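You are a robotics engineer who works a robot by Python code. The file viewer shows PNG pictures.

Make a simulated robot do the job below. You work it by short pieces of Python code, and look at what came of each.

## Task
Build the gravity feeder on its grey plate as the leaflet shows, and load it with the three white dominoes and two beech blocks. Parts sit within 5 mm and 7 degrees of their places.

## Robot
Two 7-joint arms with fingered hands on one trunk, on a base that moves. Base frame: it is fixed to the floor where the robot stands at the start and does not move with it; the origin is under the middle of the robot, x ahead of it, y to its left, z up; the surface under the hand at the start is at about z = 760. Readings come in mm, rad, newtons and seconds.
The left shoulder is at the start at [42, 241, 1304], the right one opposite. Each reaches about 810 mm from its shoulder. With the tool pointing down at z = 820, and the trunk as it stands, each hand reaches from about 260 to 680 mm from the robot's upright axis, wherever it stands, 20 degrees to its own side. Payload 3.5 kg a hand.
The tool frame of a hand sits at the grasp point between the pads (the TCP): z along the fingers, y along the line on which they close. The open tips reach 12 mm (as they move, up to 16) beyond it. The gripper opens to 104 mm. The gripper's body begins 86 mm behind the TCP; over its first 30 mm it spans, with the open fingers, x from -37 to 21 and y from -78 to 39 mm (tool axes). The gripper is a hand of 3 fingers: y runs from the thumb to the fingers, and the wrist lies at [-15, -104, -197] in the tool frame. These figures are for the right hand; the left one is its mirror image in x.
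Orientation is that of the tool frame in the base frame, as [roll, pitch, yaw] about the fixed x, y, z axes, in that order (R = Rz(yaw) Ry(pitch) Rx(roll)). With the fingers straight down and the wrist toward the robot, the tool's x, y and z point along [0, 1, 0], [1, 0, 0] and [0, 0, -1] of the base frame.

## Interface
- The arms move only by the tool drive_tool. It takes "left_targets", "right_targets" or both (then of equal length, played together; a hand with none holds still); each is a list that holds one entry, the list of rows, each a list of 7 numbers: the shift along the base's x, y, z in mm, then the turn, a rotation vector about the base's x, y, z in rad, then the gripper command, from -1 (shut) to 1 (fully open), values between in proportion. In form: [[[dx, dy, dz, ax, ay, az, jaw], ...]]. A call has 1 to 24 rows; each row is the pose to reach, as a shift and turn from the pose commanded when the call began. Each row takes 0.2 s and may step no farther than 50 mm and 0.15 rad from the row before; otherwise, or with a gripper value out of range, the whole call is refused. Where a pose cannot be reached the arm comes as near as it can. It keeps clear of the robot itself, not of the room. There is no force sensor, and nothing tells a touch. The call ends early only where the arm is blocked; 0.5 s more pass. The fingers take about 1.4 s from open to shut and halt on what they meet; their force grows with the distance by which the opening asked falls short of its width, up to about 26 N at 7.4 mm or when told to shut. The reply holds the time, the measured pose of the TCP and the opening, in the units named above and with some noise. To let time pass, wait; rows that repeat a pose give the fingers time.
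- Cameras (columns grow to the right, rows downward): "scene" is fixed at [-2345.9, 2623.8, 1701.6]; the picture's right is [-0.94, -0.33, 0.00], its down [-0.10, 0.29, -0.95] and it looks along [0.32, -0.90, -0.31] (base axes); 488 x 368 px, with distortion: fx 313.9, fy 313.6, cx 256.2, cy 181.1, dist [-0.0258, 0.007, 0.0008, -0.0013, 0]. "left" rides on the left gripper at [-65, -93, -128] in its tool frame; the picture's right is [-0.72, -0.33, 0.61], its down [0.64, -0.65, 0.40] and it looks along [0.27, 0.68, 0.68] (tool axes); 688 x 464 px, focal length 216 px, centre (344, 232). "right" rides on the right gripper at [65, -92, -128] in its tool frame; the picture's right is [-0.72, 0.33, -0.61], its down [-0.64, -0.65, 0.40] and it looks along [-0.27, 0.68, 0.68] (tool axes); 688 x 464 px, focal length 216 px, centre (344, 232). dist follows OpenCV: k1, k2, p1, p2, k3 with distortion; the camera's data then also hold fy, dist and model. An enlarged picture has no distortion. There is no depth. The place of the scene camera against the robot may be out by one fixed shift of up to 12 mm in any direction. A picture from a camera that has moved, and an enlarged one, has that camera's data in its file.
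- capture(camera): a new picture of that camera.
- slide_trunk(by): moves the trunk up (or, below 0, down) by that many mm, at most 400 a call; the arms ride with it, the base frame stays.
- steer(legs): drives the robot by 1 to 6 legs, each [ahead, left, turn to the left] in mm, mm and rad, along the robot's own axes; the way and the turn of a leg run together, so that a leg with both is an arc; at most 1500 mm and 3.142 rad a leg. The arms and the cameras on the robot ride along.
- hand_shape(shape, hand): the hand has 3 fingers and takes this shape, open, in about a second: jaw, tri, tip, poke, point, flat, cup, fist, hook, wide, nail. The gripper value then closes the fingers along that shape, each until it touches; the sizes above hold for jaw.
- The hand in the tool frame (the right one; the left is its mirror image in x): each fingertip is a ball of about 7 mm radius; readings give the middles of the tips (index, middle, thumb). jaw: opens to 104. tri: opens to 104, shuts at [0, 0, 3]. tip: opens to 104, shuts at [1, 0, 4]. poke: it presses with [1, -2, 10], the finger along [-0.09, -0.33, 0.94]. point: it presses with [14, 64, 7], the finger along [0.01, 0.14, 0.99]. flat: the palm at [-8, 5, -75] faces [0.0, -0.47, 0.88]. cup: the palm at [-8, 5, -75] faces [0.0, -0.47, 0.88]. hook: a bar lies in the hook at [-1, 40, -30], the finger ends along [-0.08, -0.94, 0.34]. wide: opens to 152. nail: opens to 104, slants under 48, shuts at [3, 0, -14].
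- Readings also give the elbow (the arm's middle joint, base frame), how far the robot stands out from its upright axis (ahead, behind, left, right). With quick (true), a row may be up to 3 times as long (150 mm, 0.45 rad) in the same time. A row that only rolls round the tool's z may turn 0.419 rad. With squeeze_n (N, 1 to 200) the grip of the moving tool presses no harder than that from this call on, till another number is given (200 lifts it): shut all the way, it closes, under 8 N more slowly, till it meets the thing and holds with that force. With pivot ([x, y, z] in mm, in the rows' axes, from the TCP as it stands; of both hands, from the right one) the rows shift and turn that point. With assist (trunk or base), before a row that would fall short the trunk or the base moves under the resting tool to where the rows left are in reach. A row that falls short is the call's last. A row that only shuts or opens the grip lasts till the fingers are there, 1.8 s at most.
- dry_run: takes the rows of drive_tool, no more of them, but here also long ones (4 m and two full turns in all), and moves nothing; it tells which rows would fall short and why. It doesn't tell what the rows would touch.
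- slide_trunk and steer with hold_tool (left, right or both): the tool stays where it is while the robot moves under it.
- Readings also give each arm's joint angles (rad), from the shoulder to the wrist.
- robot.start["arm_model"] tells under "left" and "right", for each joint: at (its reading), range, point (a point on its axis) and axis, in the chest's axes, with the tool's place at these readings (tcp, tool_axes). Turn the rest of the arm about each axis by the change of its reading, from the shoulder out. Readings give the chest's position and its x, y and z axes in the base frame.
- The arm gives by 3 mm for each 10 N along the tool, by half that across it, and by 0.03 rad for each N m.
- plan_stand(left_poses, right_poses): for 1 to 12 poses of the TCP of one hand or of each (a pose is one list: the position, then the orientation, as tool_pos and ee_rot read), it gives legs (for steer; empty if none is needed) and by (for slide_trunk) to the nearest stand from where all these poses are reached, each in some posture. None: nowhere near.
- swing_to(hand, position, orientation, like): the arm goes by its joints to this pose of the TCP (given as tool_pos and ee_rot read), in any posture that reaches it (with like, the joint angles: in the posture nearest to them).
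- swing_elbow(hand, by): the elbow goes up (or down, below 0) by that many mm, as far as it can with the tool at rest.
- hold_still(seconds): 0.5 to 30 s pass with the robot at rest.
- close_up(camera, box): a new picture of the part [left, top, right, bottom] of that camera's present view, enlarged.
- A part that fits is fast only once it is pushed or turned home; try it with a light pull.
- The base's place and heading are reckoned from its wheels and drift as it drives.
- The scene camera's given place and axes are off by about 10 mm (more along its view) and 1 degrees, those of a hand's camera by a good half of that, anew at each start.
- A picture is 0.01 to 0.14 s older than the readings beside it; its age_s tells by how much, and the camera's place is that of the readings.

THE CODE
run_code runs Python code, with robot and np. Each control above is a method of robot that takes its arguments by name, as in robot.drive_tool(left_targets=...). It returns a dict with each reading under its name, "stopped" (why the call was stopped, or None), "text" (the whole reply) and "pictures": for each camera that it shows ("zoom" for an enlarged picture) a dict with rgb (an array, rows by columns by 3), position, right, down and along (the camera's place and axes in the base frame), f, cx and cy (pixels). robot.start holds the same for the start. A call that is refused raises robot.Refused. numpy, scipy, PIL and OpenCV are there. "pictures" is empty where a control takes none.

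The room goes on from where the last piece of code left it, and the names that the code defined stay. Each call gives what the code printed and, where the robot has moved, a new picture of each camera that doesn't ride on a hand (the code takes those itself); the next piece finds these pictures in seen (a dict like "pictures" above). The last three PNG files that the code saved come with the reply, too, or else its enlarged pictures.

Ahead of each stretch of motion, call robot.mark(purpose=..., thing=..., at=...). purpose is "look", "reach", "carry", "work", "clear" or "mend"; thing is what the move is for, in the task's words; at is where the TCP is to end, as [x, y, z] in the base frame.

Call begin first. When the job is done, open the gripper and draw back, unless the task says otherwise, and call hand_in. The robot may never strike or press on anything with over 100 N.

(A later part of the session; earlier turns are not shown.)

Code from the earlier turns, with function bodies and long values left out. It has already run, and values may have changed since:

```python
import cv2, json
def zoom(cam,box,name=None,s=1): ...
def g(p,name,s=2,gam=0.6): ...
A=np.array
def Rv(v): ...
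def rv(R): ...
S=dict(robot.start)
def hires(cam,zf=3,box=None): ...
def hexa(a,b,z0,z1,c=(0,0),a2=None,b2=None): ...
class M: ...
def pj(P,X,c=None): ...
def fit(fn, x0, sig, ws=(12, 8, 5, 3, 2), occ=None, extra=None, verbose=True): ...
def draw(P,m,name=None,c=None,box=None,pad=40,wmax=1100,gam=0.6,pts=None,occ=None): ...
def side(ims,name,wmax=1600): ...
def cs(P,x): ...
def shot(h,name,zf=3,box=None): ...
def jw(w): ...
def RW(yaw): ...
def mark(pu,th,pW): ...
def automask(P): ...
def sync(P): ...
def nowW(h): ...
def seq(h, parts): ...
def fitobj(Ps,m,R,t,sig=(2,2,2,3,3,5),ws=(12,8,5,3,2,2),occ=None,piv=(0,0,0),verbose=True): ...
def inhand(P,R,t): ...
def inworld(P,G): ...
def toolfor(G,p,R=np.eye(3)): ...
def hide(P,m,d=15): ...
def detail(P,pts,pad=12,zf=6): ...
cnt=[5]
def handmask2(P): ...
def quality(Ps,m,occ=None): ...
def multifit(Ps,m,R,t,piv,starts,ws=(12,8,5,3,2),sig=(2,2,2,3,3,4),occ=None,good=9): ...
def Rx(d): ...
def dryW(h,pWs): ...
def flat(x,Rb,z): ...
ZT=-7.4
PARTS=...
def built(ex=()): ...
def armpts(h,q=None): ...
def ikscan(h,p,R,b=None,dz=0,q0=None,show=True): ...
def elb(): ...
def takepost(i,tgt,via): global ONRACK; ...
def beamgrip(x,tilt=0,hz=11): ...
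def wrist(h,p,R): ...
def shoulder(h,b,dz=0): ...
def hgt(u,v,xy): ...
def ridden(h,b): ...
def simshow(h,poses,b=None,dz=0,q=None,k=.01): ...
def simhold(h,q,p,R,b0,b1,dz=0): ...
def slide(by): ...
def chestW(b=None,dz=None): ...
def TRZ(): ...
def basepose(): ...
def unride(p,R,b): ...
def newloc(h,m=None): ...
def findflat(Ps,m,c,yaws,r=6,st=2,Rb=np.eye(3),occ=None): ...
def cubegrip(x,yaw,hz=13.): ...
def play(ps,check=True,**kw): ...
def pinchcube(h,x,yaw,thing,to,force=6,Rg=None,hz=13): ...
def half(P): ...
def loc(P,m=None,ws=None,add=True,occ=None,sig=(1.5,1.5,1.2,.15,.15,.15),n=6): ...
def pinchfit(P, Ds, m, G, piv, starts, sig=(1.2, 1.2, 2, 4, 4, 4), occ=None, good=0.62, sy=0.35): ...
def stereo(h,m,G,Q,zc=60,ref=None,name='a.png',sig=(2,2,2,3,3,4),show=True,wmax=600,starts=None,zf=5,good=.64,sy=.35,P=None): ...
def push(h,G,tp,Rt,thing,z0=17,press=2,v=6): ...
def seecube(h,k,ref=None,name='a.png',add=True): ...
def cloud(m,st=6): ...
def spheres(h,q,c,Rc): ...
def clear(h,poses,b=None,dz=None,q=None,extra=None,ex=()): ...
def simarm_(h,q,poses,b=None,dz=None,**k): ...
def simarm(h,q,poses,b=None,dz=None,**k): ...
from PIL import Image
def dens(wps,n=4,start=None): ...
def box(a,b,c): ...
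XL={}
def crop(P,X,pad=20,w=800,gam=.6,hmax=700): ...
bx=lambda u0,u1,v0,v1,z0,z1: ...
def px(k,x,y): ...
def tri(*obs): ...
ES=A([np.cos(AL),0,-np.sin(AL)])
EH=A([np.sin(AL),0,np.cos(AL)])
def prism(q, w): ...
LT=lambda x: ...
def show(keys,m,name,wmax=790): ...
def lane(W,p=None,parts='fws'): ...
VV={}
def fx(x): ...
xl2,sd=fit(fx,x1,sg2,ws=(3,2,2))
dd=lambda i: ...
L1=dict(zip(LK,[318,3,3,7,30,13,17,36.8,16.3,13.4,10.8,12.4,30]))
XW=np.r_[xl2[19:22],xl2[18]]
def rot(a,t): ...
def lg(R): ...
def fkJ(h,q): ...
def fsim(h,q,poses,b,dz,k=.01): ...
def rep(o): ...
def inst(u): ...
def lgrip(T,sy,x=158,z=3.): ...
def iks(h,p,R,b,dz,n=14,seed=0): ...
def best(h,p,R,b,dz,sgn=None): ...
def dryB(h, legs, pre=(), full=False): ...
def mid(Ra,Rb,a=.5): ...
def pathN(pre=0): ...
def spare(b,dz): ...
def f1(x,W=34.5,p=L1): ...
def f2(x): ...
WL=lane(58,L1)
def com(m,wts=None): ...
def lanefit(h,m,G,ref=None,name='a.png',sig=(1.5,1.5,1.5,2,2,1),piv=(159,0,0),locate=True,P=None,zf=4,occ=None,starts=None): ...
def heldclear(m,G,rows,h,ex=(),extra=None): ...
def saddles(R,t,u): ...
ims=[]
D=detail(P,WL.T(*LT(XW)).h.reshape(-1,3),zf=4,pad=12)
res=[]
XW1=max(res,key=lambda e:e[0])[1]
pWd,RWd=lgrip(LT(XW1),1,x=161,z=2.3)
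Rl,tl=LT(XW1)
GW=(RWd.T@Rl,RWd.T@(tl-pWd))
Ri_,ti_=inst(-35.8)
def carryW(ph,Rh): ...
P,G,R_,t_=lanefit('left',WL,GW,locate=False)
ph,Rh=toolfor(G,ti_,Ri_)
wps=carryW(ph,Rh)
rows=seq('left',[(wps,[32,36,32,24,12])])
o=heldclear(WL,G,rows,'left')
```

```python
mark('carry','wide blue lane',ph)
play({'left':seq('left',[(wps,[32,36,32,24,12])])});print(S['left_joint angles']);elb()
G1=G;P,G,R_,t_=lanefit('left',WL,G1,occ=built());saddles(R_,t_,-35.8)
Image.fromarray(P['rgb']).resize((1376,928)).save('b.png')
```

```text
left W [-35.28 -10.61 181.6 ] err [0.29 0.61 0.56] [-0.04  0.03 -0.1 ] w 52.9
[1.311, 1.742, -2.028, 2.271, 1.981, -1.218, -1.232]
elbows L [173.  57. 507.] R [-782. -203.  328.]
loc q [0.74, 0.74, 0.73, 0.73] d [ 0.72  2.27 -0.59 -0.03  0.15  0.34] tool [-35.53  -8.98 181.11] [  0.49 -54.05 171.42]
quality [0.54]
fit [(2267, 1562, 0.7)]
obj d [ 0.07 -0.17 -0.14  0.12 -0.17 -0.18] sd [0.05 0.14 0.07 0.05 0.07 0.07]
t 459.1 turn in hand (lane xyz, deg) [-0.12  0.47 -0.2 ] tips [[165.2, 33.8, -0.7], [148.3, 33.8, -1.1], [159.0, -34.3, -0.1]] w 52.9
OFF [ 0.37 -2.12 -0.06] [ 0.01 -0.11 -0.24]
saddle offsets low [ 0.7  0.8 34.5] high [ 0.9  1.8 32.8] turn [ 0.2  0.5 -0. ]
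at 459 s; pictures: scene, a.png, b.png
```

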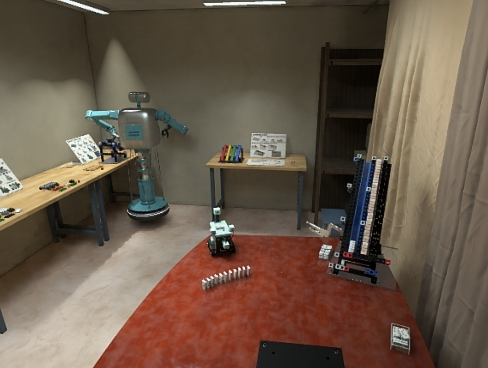

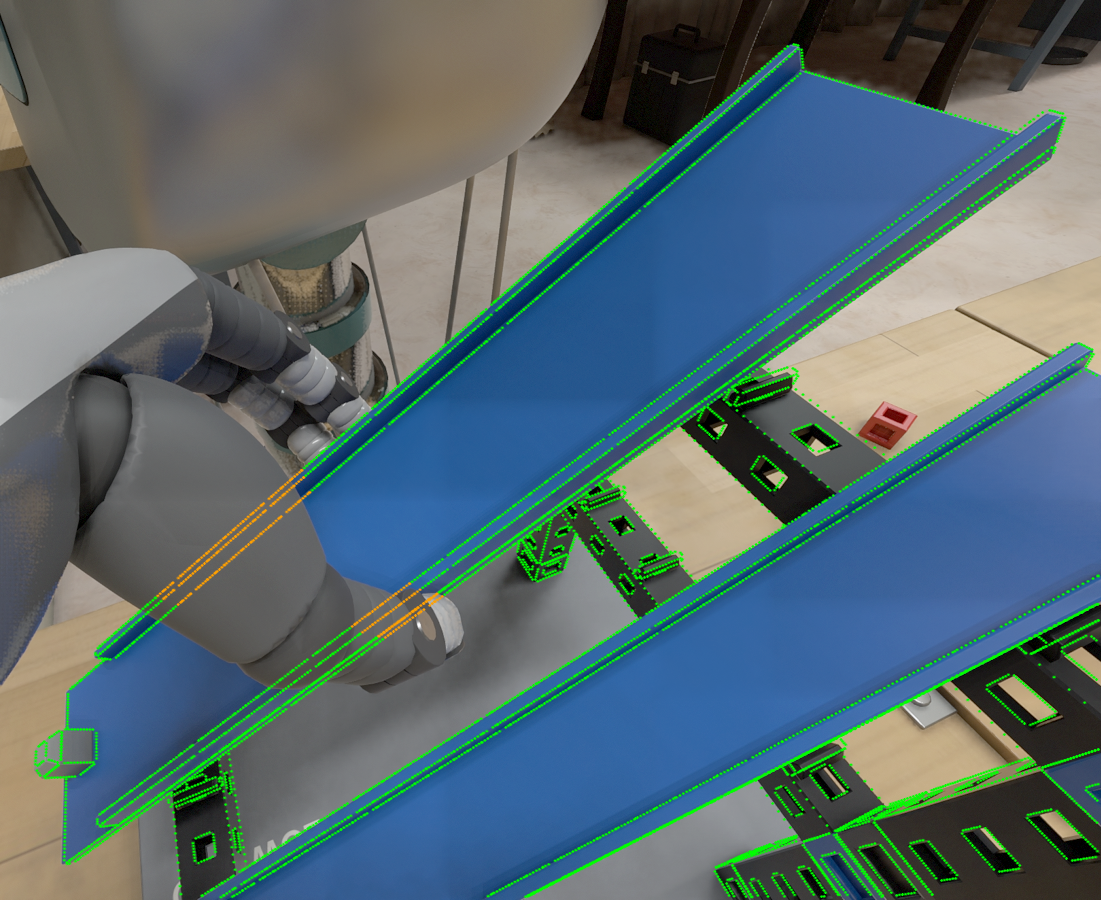

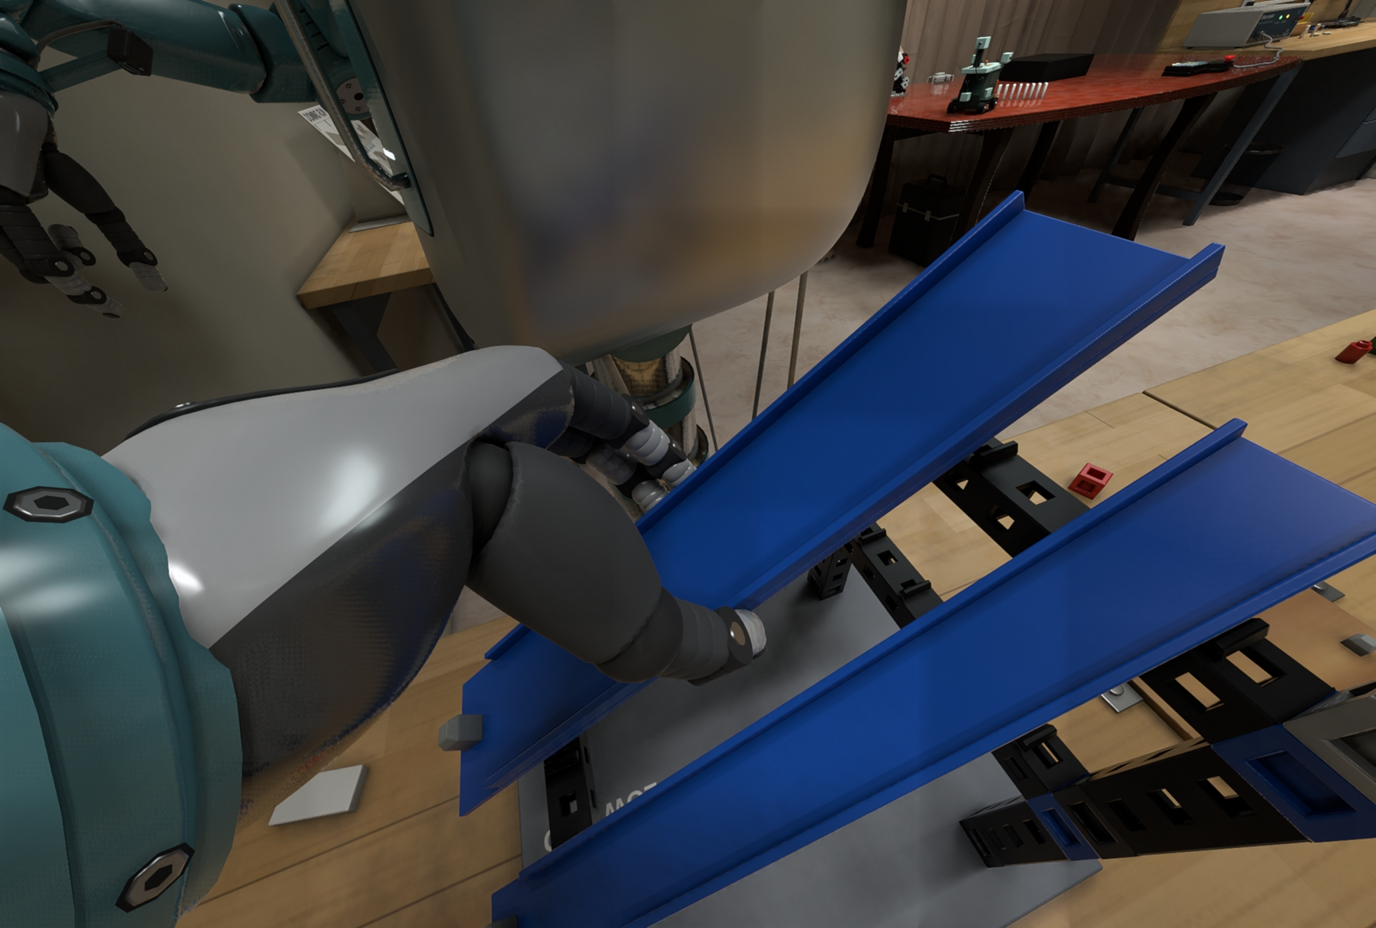

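```python
ph,Rh=toolfor(G,ti_,Ri_);mark('carry','wide blue lane',ph)
play({'left':seq('left',[([(ph+[0,0,24],Rh,-1),(ph+[0,0,16],Rh,-1)],6)])})
G1=G;P,G,R_,t_=lanefit('left',WL,G1,occ=built());saddles(R_,t_,-35.8)
```

```text
left W [-36.65 -10.35 161.4 ] err [-0.62  2.18 -1.89] [-0.02  0.38  0.03] w 52.9
loc q [0.74, 0.74, 0.74, 0.73] d [ 0.82  2.81  0.14 -0.21  0.1   0.38] tool [-36.1   -9.77 161.9 ] [  0.64 -54.69 171.26]
quality [0.63]
fit [(2258, 1738, 0.46)]
obj d [ 0.01 -0.1  -0.12  0.08 -0.06 -0.09] sd [0.05 0.14 0.08 0.05 0.06 0.07]
t 460.2 turn in hand (lane xyz, deg) [ 0.47 -0.57 -0.13] tips [[165.5, 33.8, -1.0], [148.6, 33.8, -1.3], [159.5, -34.3, 0.2]] w 52.9
OFF [ 0.23 -2.88  1.39] [ 0.13 -0.36 -0.39]
saddle offsets low [-0.3  1.2 13.5] high [ 0.5 -0.3 15.2] turn [ 0.8 -0.5 -0.2]
at 460 s; pictures: scene, a.png
```

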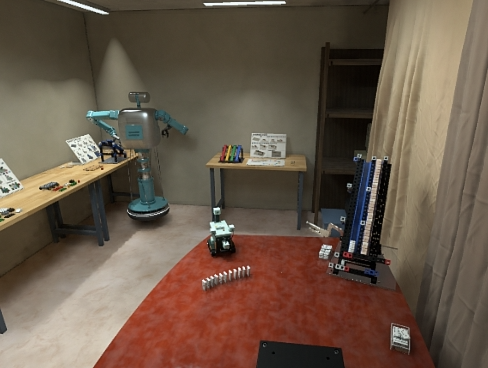

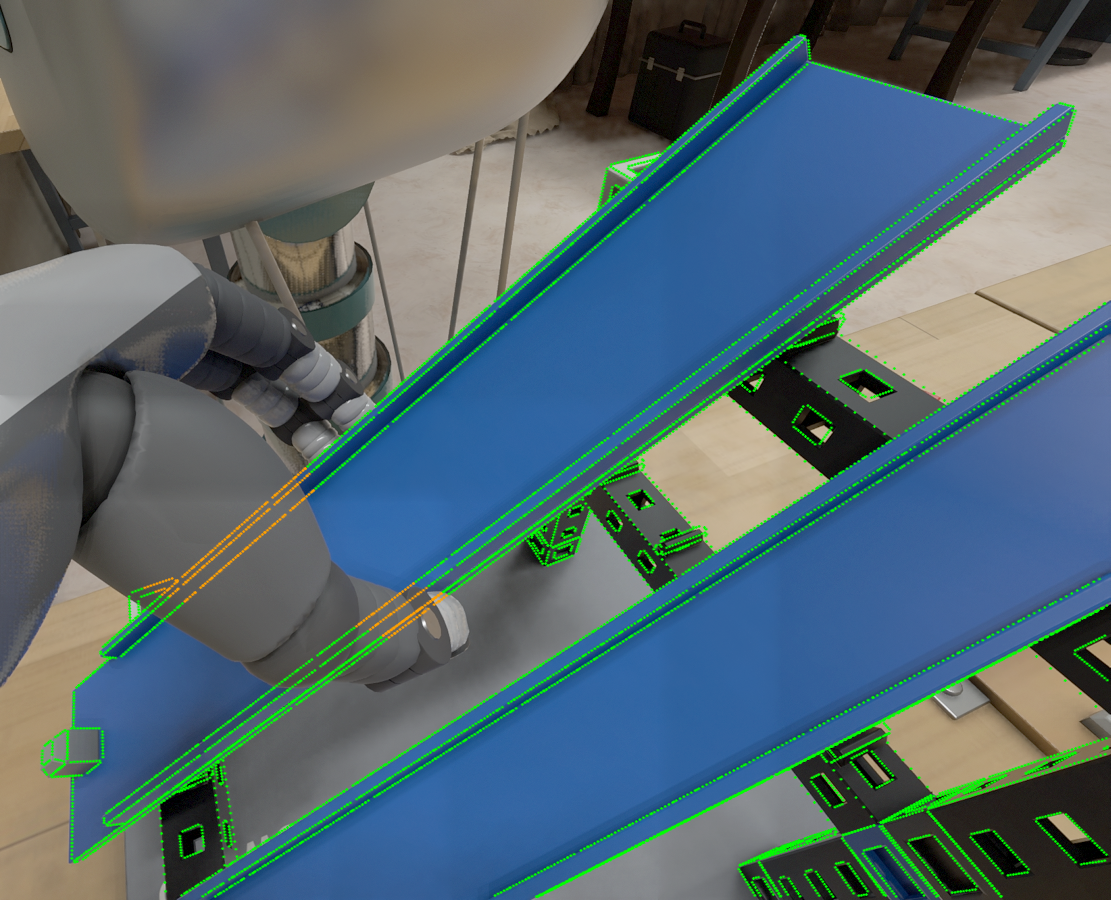

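```python
ph,Rh=toolfor(G,ti_,Ri_);mark('work','wide blue lane',ph)
play({'left':seq('left',[([(ph+[0,0,12],Rh,-1)],3),([(ph+[0,0,-1.2],Rh,-1)],4)])})
G1=G;P,G,R_,t_=lanefit('left',WL,G1,occ=built());saddles(R_,t_,-35.8)
```

```text
left W [-36.95 -12.65 147.1 ] err [-0.05  0.32 -0.72] [-0.18  0.07 -0.08] w 50.8
loc q [0.75, 0.75, 0.75, 0.74] d [ 2.64  2.08  0.27 -0.14  0.59 -0.01] tool [-35.83 -10.96 148.93] [ -0.46 -53.58 171.09]
quality [0.24, 0.32, 0.18, 0.3, 0.16, 0.18, 0.15, 0.16, 0.19, 0.21, 0.21, 0.17]
fit [(2245, 867, 0.53)]
obj d [-0.09  0.41  0.16 -0.11  0.12  0.14] sd [0.08 0.23 0.17 0.07 0.1  0.09]
t 461.9 turn in hand (lane xyz, deg) [5.24 3.77 0.55] tips [[160.2, 29.5, -0.8], [142.7, 27.9, -1.4], [154.0, -36.0, 5.8]] w 50.8
OFF [-0.6  -2.24 -1.11] [ 0.29 -0.53 -0.02]
saddle offsets low [-3.2  0.8  9.1] high [-4.5  9.6 -4.8] turn [5.2 3.9 0.1]
at 462 s; pictures: scene, a.png
```

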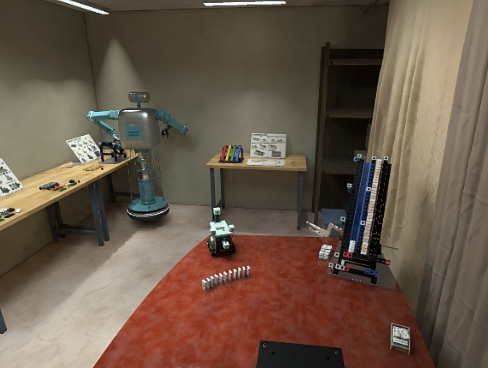

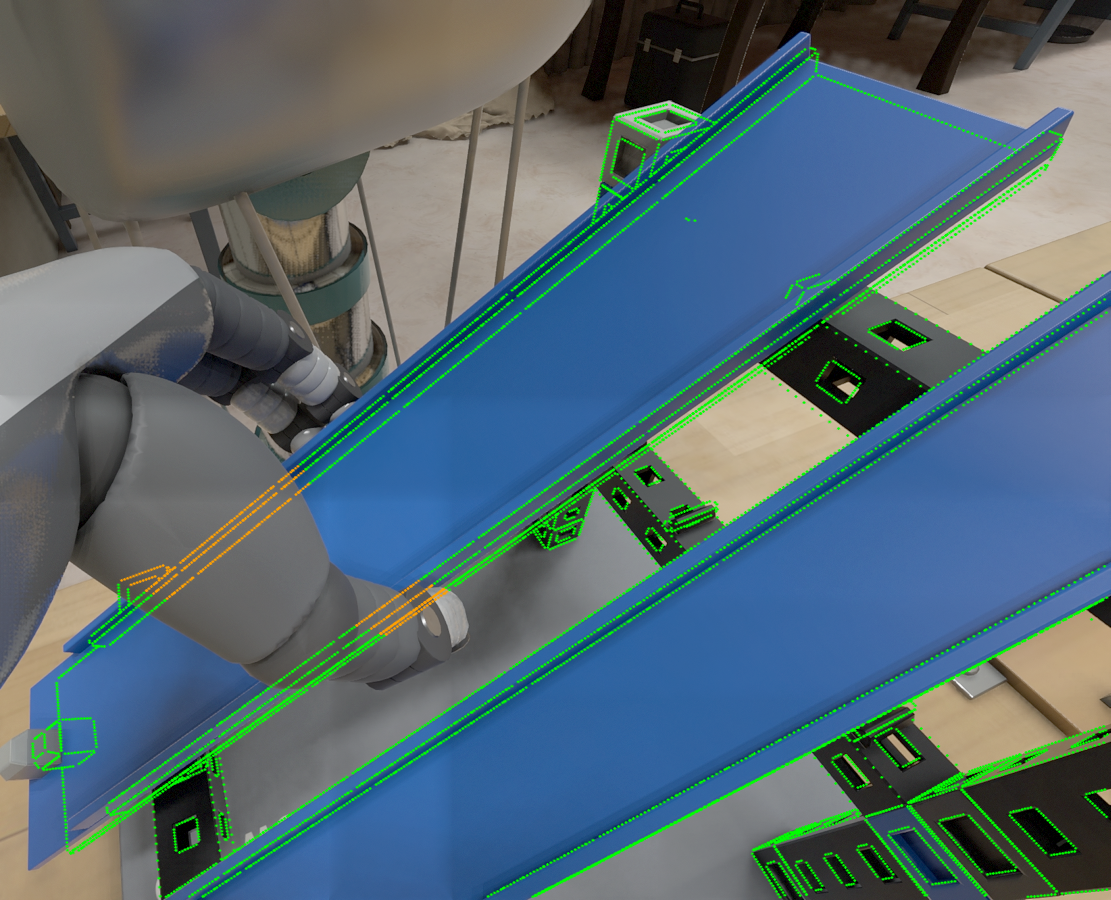

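```python
D=lanefit.D;R,t=inworld(P,G1);ey=R[:,1];ex=R[:,0];ez=R[:,2]
st=[np.r_[ez*z,ey*a+ex*r] for z,a in((4,2),(5,2.5),(6,3),(3,1.5)) for r in(0,2,-2)]
R_,t_=multifit([D],WL,R,t,(159,0,0),st,ws=(12,8,5,3,2),sig=(2,2,2,3,3,2),occ=built(),good=.58);G=inhand(P,R_,t_)
saddles(R_,t_,-35.8);print('tips',((A(S['left_fingertips'])-G[1])@G[0]).round(1).tolist())
draw(D,WL.T(R_,t_)+built(),'a.png',wmax=1200,box=[0,0,9999,9999])
Qr=hires('right',3);Image.fromarray(Qr['rgb']).resize((1032,696)).save('b.png')
z=zoom('scene',[70,125,150,185]);g(z,'c.png',1.3)
```

```text
quality [0.38, 0.31, 0.35, 0.38, 0.37, 0.38, 0.66]
fit [(2309, 1797, 0.33)]
obj d [-0.11 -0.06 -0.25  0.02  0.08  0.04] sd [0.06 0.17 0.16 0.04 0.07 0.05]
saddle offsets low [-1.2 -7.6 13.3] high [-1.2  0.4  0.8] turn [ 3.   3.5 -0.1]
tips [[165.1, 31.1, -8.6], [147.6, 29.5, -9.1], [159.3, -34.7, -4.4]]
at 462 s; pictures: a.png, b.png, c.png
```

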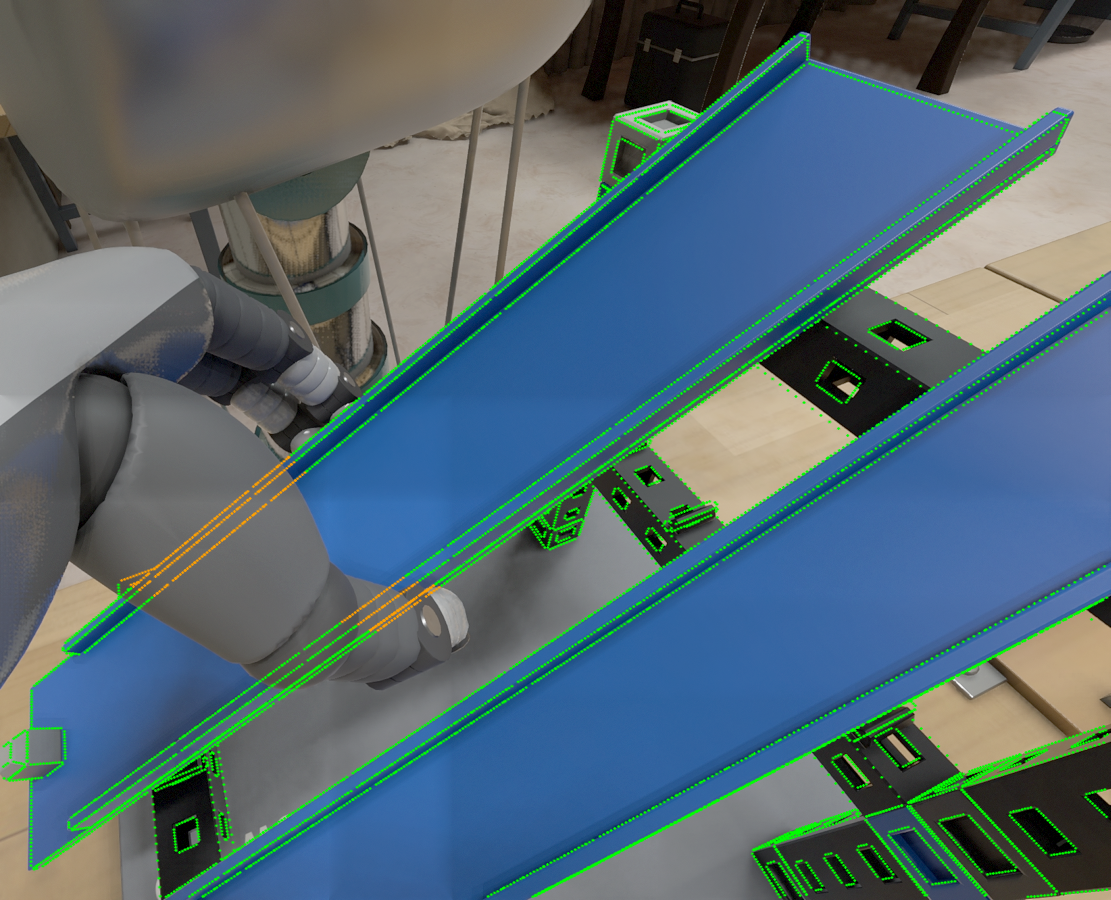

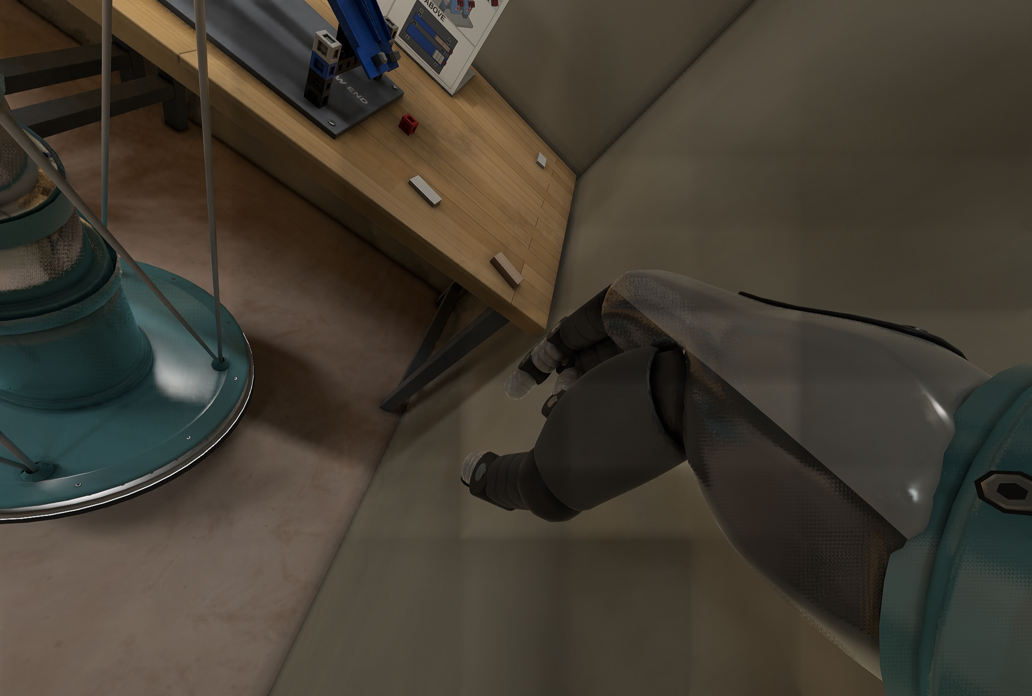

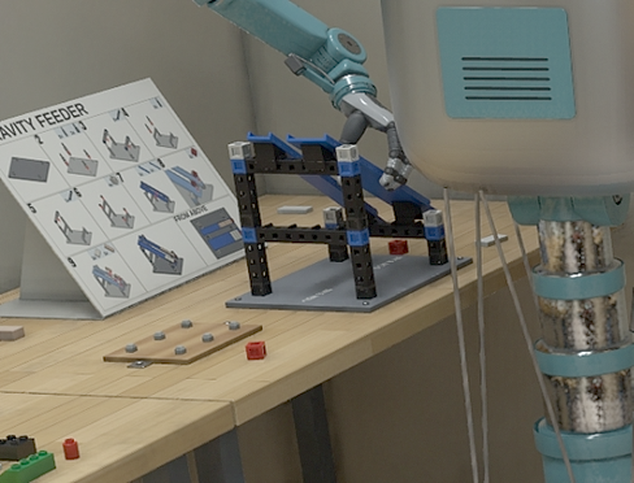

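```python
PARTS['WL']=(WL,R_,t_)
cnt[0]+=1;Q=shot('right','R'+str(cnt[0]));automask(Q);loc(Q,add=False,sig=(2,2,2,.3,.3,.4),ws=(16,10,6,4,3));del PARTS['WL']
Dq=detail(Q,A(bx(-90,60,-145,-70,40,100)),zf=6,pad=6)
im=draw(Dq,WL.T(R_,t_)+built(),None,wmax=790,box=[0,0,9999,9999],gam=.45);im2=draw(Dq,M(),None,wmax=790,box=[0,0,9999,9999],gam=.45)
side([im,im2],'a.png')
# low saddle of the wide lane in stored pictures, with the lane's pose refitted in each
ims=[]
for k in('L33','L64','L60'):
    P_=VV[k];m_=WL.T(*LT(XW1-[0,0,0,.8]));mf=lane(58,L1,'fw').T(*LT(XW1-[0,0,0,.8]))
    x,sd=fit(lambda x:[(P_,mf,cs(P_,x))],np.zeros(6),[2,2,1,.3,.3,.3],ws=(5,3,2),occ=m_);c=cs(P_,x);print(x)
    Rl,tl=LT(XW1-[0,0,0,.8]);q=pj(P_,A(bx(0,70,-29,29,-33,18))@Rl.T+tl,c)
    ims.append(draw(P_,m_,c=c,box=[q[:,0].min(),q[:,1].min(),q[:,0].max(),q[:,1].max()],wmax=520))
side(ims,'b.png')
```

```text
loc q [0.78, 0.77, 0.77, 0.77] d [ 0.71  0.46  1.69  0.09  0.15 -0.06] tool [-474.65 -387.8   201.72] [ 0.14  0.19 -9.92]
fit [(861, 747, 0.4)]
[-0.75  0.37  0.37  0.09  0.01 -0.13]
fit [(1057, 363, 1.35)]
[ 0.13  1.4  -0.28 -0.13  0.21  0.04]
fit [(692, 304, 0.56)]
[ 0.02 -0.66  0.18 -0.01  0.03  0.  ]
at 462 s; pictures: a.png, b.png
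```

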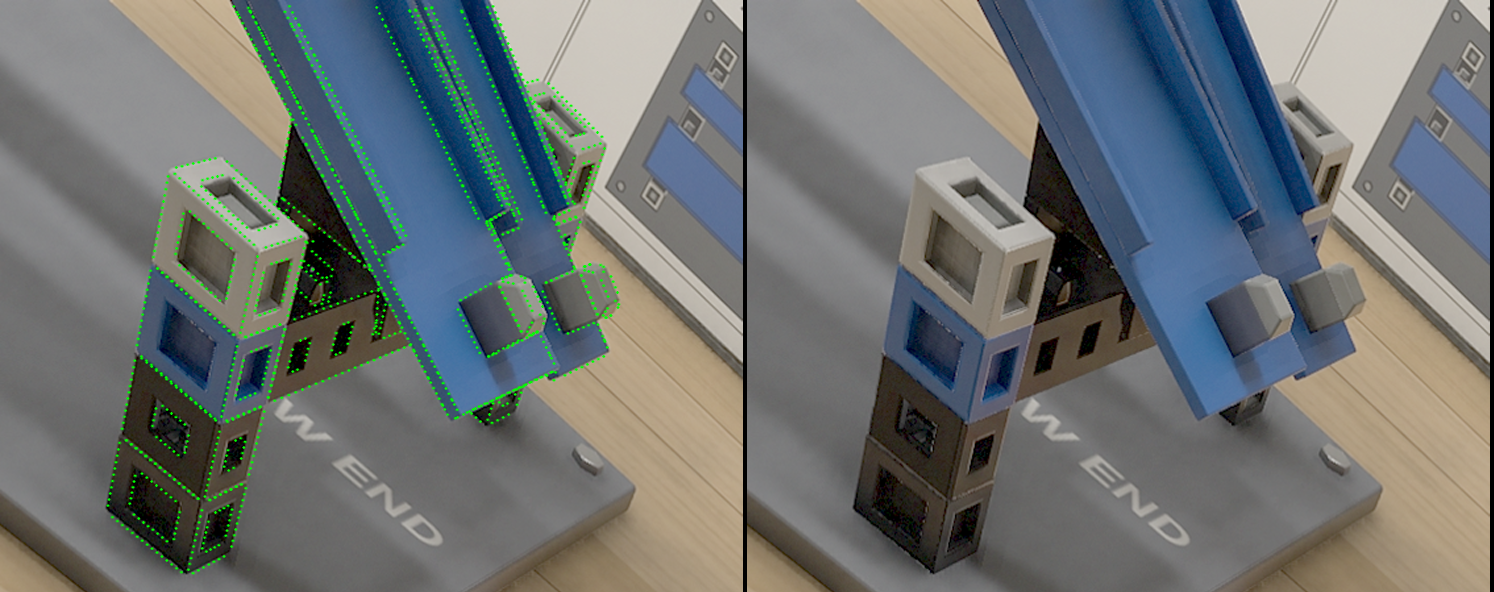

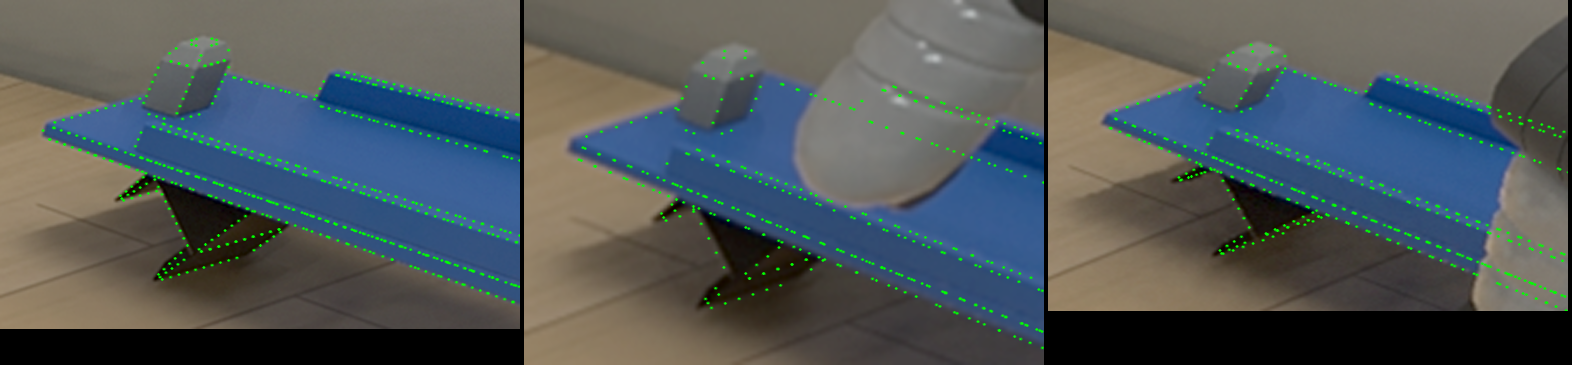

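```python
def rect(P,R,t,y,s0,s1,h0,h1,xb,res=.06,c=None):
    Sg,Hg=np.meshgrid(np.arange(s0,s1,res),np.arange(h1,h0,-res));X=A([xb,y,-L1['d']])+Sg[...,None]*ES+Hg[...,None]*EH
    q=pj(P,X@R.T+t,c).astype(np.float32);im=cv2.remap(P['rgb'],q[...,0],q[...,1],cv2.INTER_CUBIC);im=np.clip((im/255.)**.5*255,0,255).astype(np.uint8)
    for s_ in(-13.4,-10,10,13.4):
        for h_ in(0,-4,-8,-12.4): cv2.circle(im,(int((s_-s0)/res),int((h1-h_)/res)),2,(0,255,0),-1)
    return im
o=fx(xl2);Rl,tl=LT(xl2[15:19]);c87=o[4][2]
ims=[rect(VV['L87'],Rl,tl,-15,-20,20,-18,10,L1['xb']+244.2,c=c87,res=.08),rect(VV['L20'],Rl,tl,-15,-20,20,-18,10,L1['xb'],c=o[3][2],res=.08),rect(VV['R69'],Rl,tl,-15,-20,20,-18,10,L1['xb']+244.2,c=o[5][2],res=.08)]
side(ims,'a.png')
Rl,tl=LT(xl2[19:22].tolist()+[xl2[18]])
side([rect(VV[k],Rl,tl,-15,-20,20,-18,10,xb,c=o[i][2],res=.08) for k,i,xb in(('L33',7,L1['xb']),('L86',8,L1['xb']+244.2),('L64',9,L1['xb']+244.2))],'b.png')
```

```text
at 462 s; pictures: a.png, b.png
```

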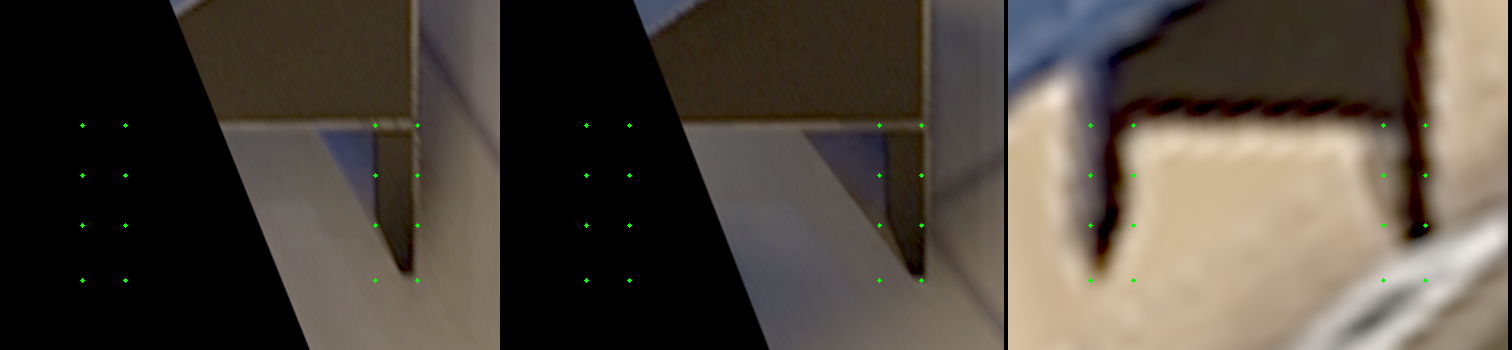

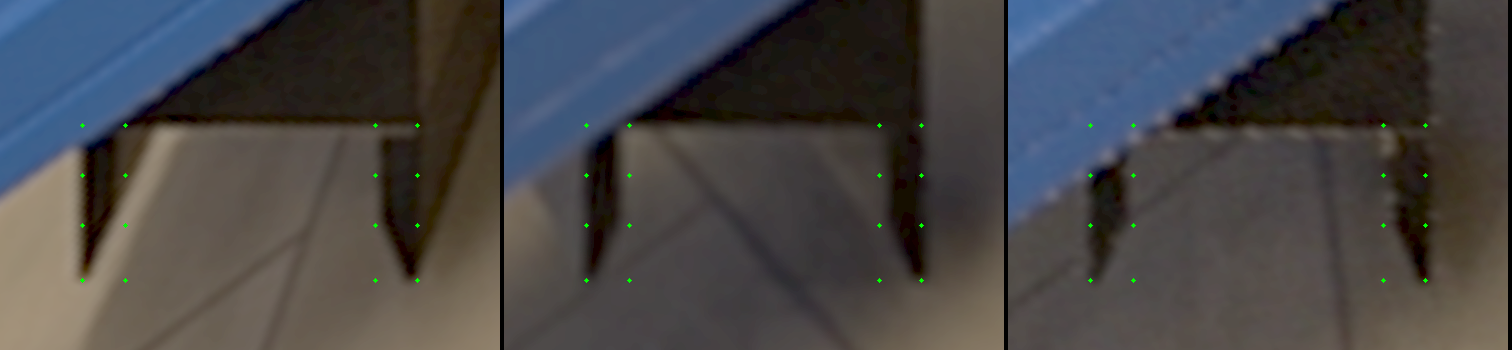

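```python
Rz0=R_@Rv(A([-np.radians(3.0),0,0]));ch=R_@A([L1['xb']+244.2,0,-L1['d']])+t_-[0,0,.8];tz0=ch-Rz0@A([L1['xb']+244.2,0,-L1['d']])
pg,Rg=lgrip((Rz0,tz0),1,x=161,z=2.6);print(pg,nowW('left')[0])
mark('mend','wide blue lane',pg)
play({'left':seq('left',[('jaw',jw(68)),([(pg,Rg,jw(68))],3)])});print(S['left_fingertips'])
Gx=(Rg.T@Rz0,Rg.T@(tz0-pg));P,G,R_,t_=lanefit('left',WL,Gx,occ=built());saddles(R_,t_,-35.8)
```

```text
[-36.96 -11.43 154.66] [-35.83 -10.96 148.93]
left W [-39.45 -13.13 152.5 ] err [-1.38 -0.03 -1.05] [-0.22 -0.1  -0.22] w 66.7
[[-5.9, 40.9, 3.9], [11.7, 41.5, 3.9], [-0.2, -42.3, 3.2]]
loc q [0.75, 0.75, 0.67, 0.62] d [2.56 2.11 0.34 0.07 0.43 0.36] tool [-38.32 -11.51 153.52] [   0.44   48.79 -173.1 ]
quality [0.35, 0.55]
fit [(2243, 1471, 0.64)]
obj d [ 0.07 -0.05  0.08  0.03 -0.11 -0.08] sd [0.06 0.16 0.13 0.05 0.07 0.06]
t 463.8 turn in hand (lane xyz, deg) [ 1.47  0.09 -0.25] tips [[168.4, 41.4, -2.1], [150.8, 41.9, -2.1], [163.1, -41.8, 0.7]] w 66.7
OFF [ 0.69 -1.82  0.03] [ 0.22 -0.21 -0.08]
saddle offsets low [-2.4 -9.2 10.4] high [-2.3 -0.9 -2.5] turn [ 1.2  3.6 -0.1]
at 464 s; pictures: scene, a.png
```

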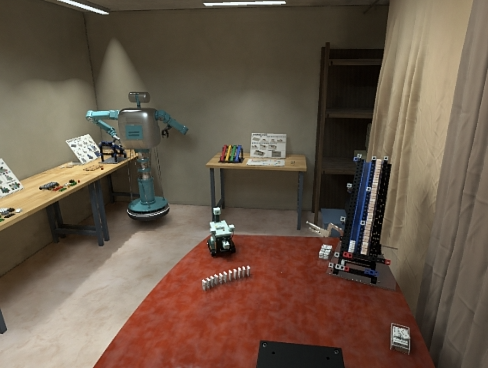

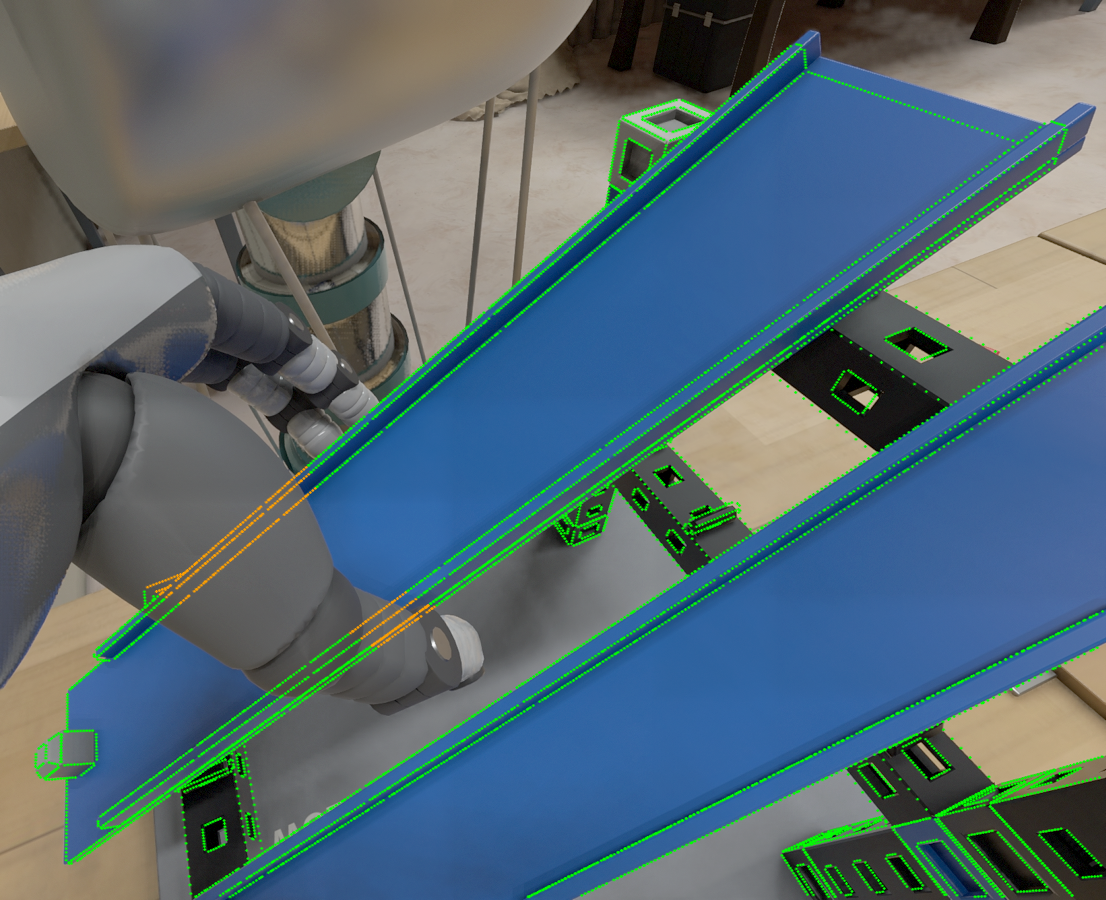

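```python
def ends(m,k=3):
    sg=M(m.h[:5]).segs();s=sg[np.linalg.norm(sg[:,1]-sg[:,0],axis=1)<100];return M(m.h,np.concatenate([s]*k))
WLe=ends(WL)
def endq(Ds,R,t,occ):
    sg=M(WL.h[:5]).segs();s=sg[np.linalg.norm(sg[:,1]-sg[:,0],axis=1)<100]
    return [round(quality([D],M((),s).T(R,t),occ+WL.T(R,t)),2) for D in Ds]
def lanefit2(P,D,R,t,Ds2=(),name='a.png'):
    occ=built(('WL',));res=[];Ds=[D]+list(Ds2)
    for dx,dz in((0,0),(2,2),(4,2),(2,0),(-2,-1),(3,4),(-2,0),(0,2),(0,-2)):
        r=fitobj(Ds,WLe,R,t+R@A([dx,0,dz]),sig=(3,3,3,2,2,1),ws=(14,9,5,3,2),occ=occ,piv=(159,0,0),verbose=False);res.append((quality(Ds,WLe.T(*r),occ),r))
        if res[-1][0]>.66: break
    print([round(a[0],2) for a in res]);R,t=max(res,key=lambda e:e[0])[1];print('ends',endq(Ds,R,t,occ));saddles(R,t,-35.8)
    G=inhand(P,R,t);print('tips',((A(S['left_fingertips'])-G[1])@G[0]).round(1).tolist())
    if name: side([draw(d,WL.T(R,t)+occ,None,wmax=1100 if i==0 else 480,box=[0,0,9999,9999]) for i,d in enumerate(Ds)],name)
    return G,R,t
def rview():
    cnt[0]+=1;Q=shot('right','R'+str(cnt[0]));automask(Q);hide(Q,M([hexa(70,80,40,130,(-36,-110))]),3);loc(Q,add=False,sig=(2,2,2,.3,.3,.4),ws=(16,10,6,4,3));return Q
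D=lanefit.D
G,R_,t_=lanefit2(P,D,R_,t_,name=None)
Dq=detail(Q,A(bx(-90,60,-145,-70,40,100)),zf=6,pad=6)
G,R_,t_=lanefit2(P,D,R_,t_,[Dq])
```

```text
[0.42, 0.56, 0.57, 0.6, 0.4, 0.44, 0.4, 0.43, 0.41]
ends [0.64]
saddle offsets low [-0.9 -7.3 14. ] high [-1.1  1.3  0.5] turn [0.4 3.8 0. ]
tips [[165.0, 42.5, -3.2], [147.4, 43.0, -3.3], [159.6, -40.7, -1.7]]
[0.58, 0.5, 0.24, 0.59, 0.6, 0.22, 0.58, 0.58, 0.59]
ends [0.6, 0.65]
saddle offsets low [-1.1 -7.7 13. ] high [-0.2  0.   0.9] turn [-0.   3.4 -0.2]
tips [[165.8, 42.8, -3.1], [148.2, 43.3, -3.1], [160.7, -40.4, -2.1]]
at 464 s; pictures: a.png
```

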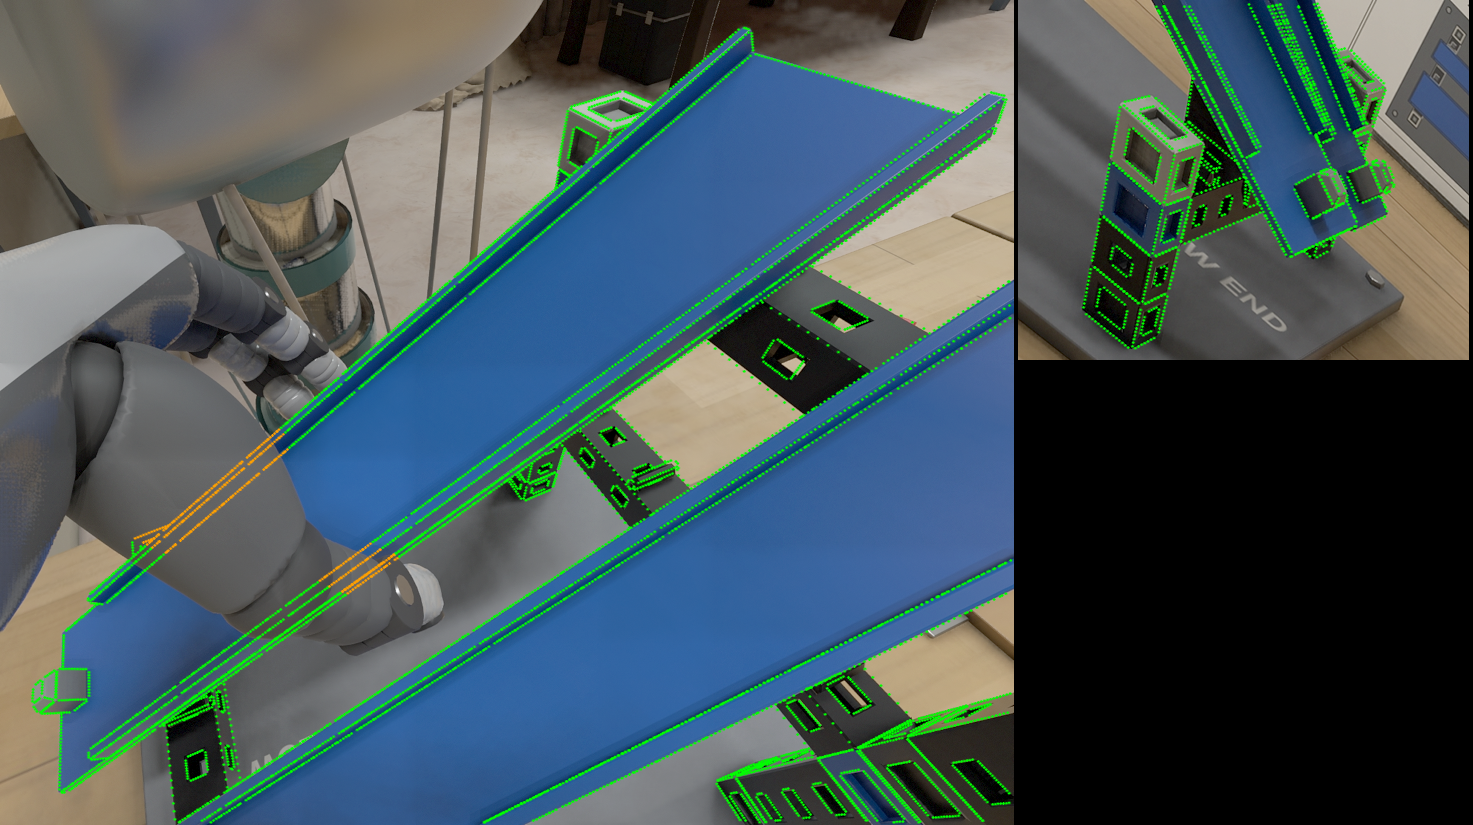

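```python
pg,Rg=lgrip((R_,t_),1,x=161.3,z=2.8);Gx=(Rg.T@R_,Rg.T@(t_-pg))
mark('mend','wide blue lane',pg)
play({'left':seq('left',[([(pg,Rg,jw(66))],3),('jaw',-1)])},squeeze_n=8);print(S['left_fingertips'])
assert 50<S['left_gripper_width']<61
ph,Rh=toolfor(Gx,ti_,Ri_)
play({'left':seq('left',[([(pg+[0,0,8],Rg,-1),(ph+[0,1,19],Rh,-1)],4)])})
def lanelook(G,name='a.png'):
    cnt[0]+=1;P=shot('left','L'+str(cnt[0]));automask(P);held=WL.T(*inworld(P,G))
    for hx in held.h: hide(P,M([hx]),25)
    loc(P);D=detail(P,WL.T(*inworld(P,G)).h.reshape(-1,3),zf=4,pad=14);handmask2(D)
    Dq=detail(Q,A(bx(-90,60,-145,-70,40,110)),zf=6,pad=6);R,t=inworld(P,G);occ=built(('WL',))
    R,t=multifit([D],WLe,R,t,(159,0,0),[np.r_[R[:,2]*z,R[:,1]*a] for z in(0,2) for a in(0,1,-1,2,-2)],ws=(14,9,5,3,2),sig=(2,2,2,2,2,1),occ=occ,good=.56);print('mono');saddles(R,t,-35.8)
    G2,R,t=lanefit2(P,D,R,t,[Dq],name);print('turn in hand',np.degrees(rv(G[0].T@G2[0])),'t',S['time_s']);sync(P);return P,G2,R,t
P,G,R_,t_=lanelook(Gx)
```

```text
left W [-37.7  -12.76 154.4 ] err [-1.59  0.33 -1.32] [ 0.03 -0.03  0.12] w 53.7
[[-5.3, 34.5, 4.4], [10.6, 33.1, 3.6], [-0.1, -35.1, 3.5]]
left W [-35.59 -10.21 166.7 ] err [ 0.12 -0.45 -0.56] [-0.1   0.21 -0.13] w 53.1
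loc q [0.73, 0.73, 0.69, 0.61] d [ 2.09  3.27  0.07 -0.05  0.29  0.32] tool [-34.59  -7.68 166.82] [  -0.22   54.23 -171.59]
quality [0.56, 0.55, 0.29, 0.45, 0.17, 0.42, 0.56, 0.36, 0.49, 0.17]
fit [(1153, 733, 0.67)]
obj d [ 0.01 -0.17 -0.05  0.07  0.06 -0.01] sd [0.04 0.18 0.05 0.06 0.07 0.07]
mono
saddle offsets low [ 0.1  0.9 20.3] high [ 1.7  2.1 18.2] turn [ 1.4  0.6 -0.4]
[0.59, 0.47, 0.29, 0.59, 0.6, 0.26, 0.59, 0.59, 0.6]
ends [0.56, 0.66]
saddle offsets low [-0.1  0.7 19.7] high [ 2.1  1.4 18.4] turn [ 1.3  0.4 -0.5]
tips [[165.9, 34.7, -2.7], [150.0, 33.2, -2.0], [161.3, -34.9, -0.4]]
turn in hand [ 1.18  0.44 -0.52] t 466.5
OFF [-0.44 -2.26  0.44] [ 0.17 -0.34 -0.17]
at 466 s; pictures: scene, a.png
```

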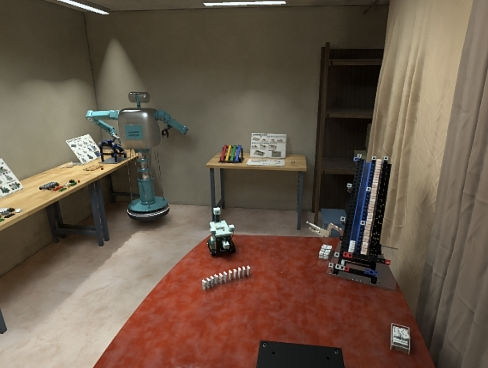

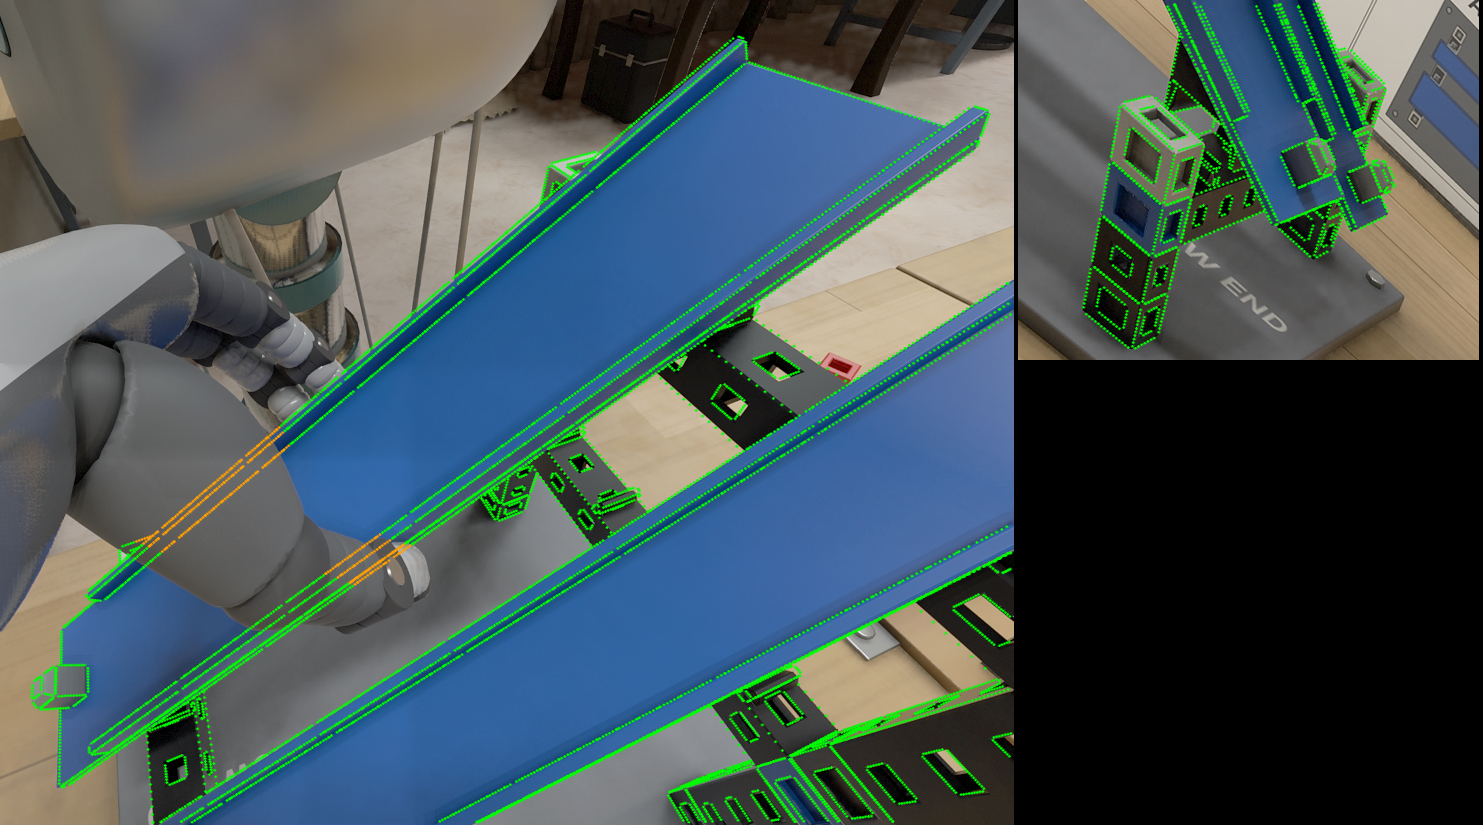

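```python
ph,Rh=toolfor(G,ti_,Ri_);mark('mend','wide blue lane',ph)
play({'left':seq('left',[([(ph+[0,1.2,15],Rh,-1)],2.5),([(ph+[0,1.2,9.5],Rh,-1)],2.5)])})
P,G,R_,t_=lanelook(G)
```

```text
left W [-37.81  -9.63 156.7 ] err [-0.78 -0.03 -0.89] [-0.28 -0.    0.15] w 53.2
loc q [0.77, 0.77, 0.75, 0.68] d [ 1.94  2.05  0.43 -0.04  0.32  0.39] tool [-36.64  -7.97 157.38] [   1.97   54.47 -171.04]
quality [0.42, 0.26, 0.55, 0.1, 0.26, 0.31, 0.27, 0.43, 0.13, 0.44]
fit [(1158, 690, 0.73)]
obj d [-0.01 -0.22 -0.07  0.08  0.11  0.04] sd [0.06 0.2  0.06 0.07 0.07 0.08]
mono
saddle offsets low [ 3.   1.1 10.1] high [-3.4  1.   9.8] turn [-0.4  0.1  1.5]
[0.58, 0.48, 0.3, 0.59, 0.58, 0.38, 0.58, 0.58, 0.58]
ends [0.58, 0.66]
saddle offsets low [2.8 1.5 9.9] high [-3.9  1.4  9.6] turn [-0.1  0.1  1.6]
tips [[166.1, 34.6, -2.3], [150.2, 33.4, -1.6], [161.0, -35.0, 1.1]]
turn in hand [-0.19 -0.04  1.24] t 467.8
OFF [ 0.07 -1.87  0.22] [ 0.26 -0.23 -0.51]
at 468 s; pictures: scene, a.png
```

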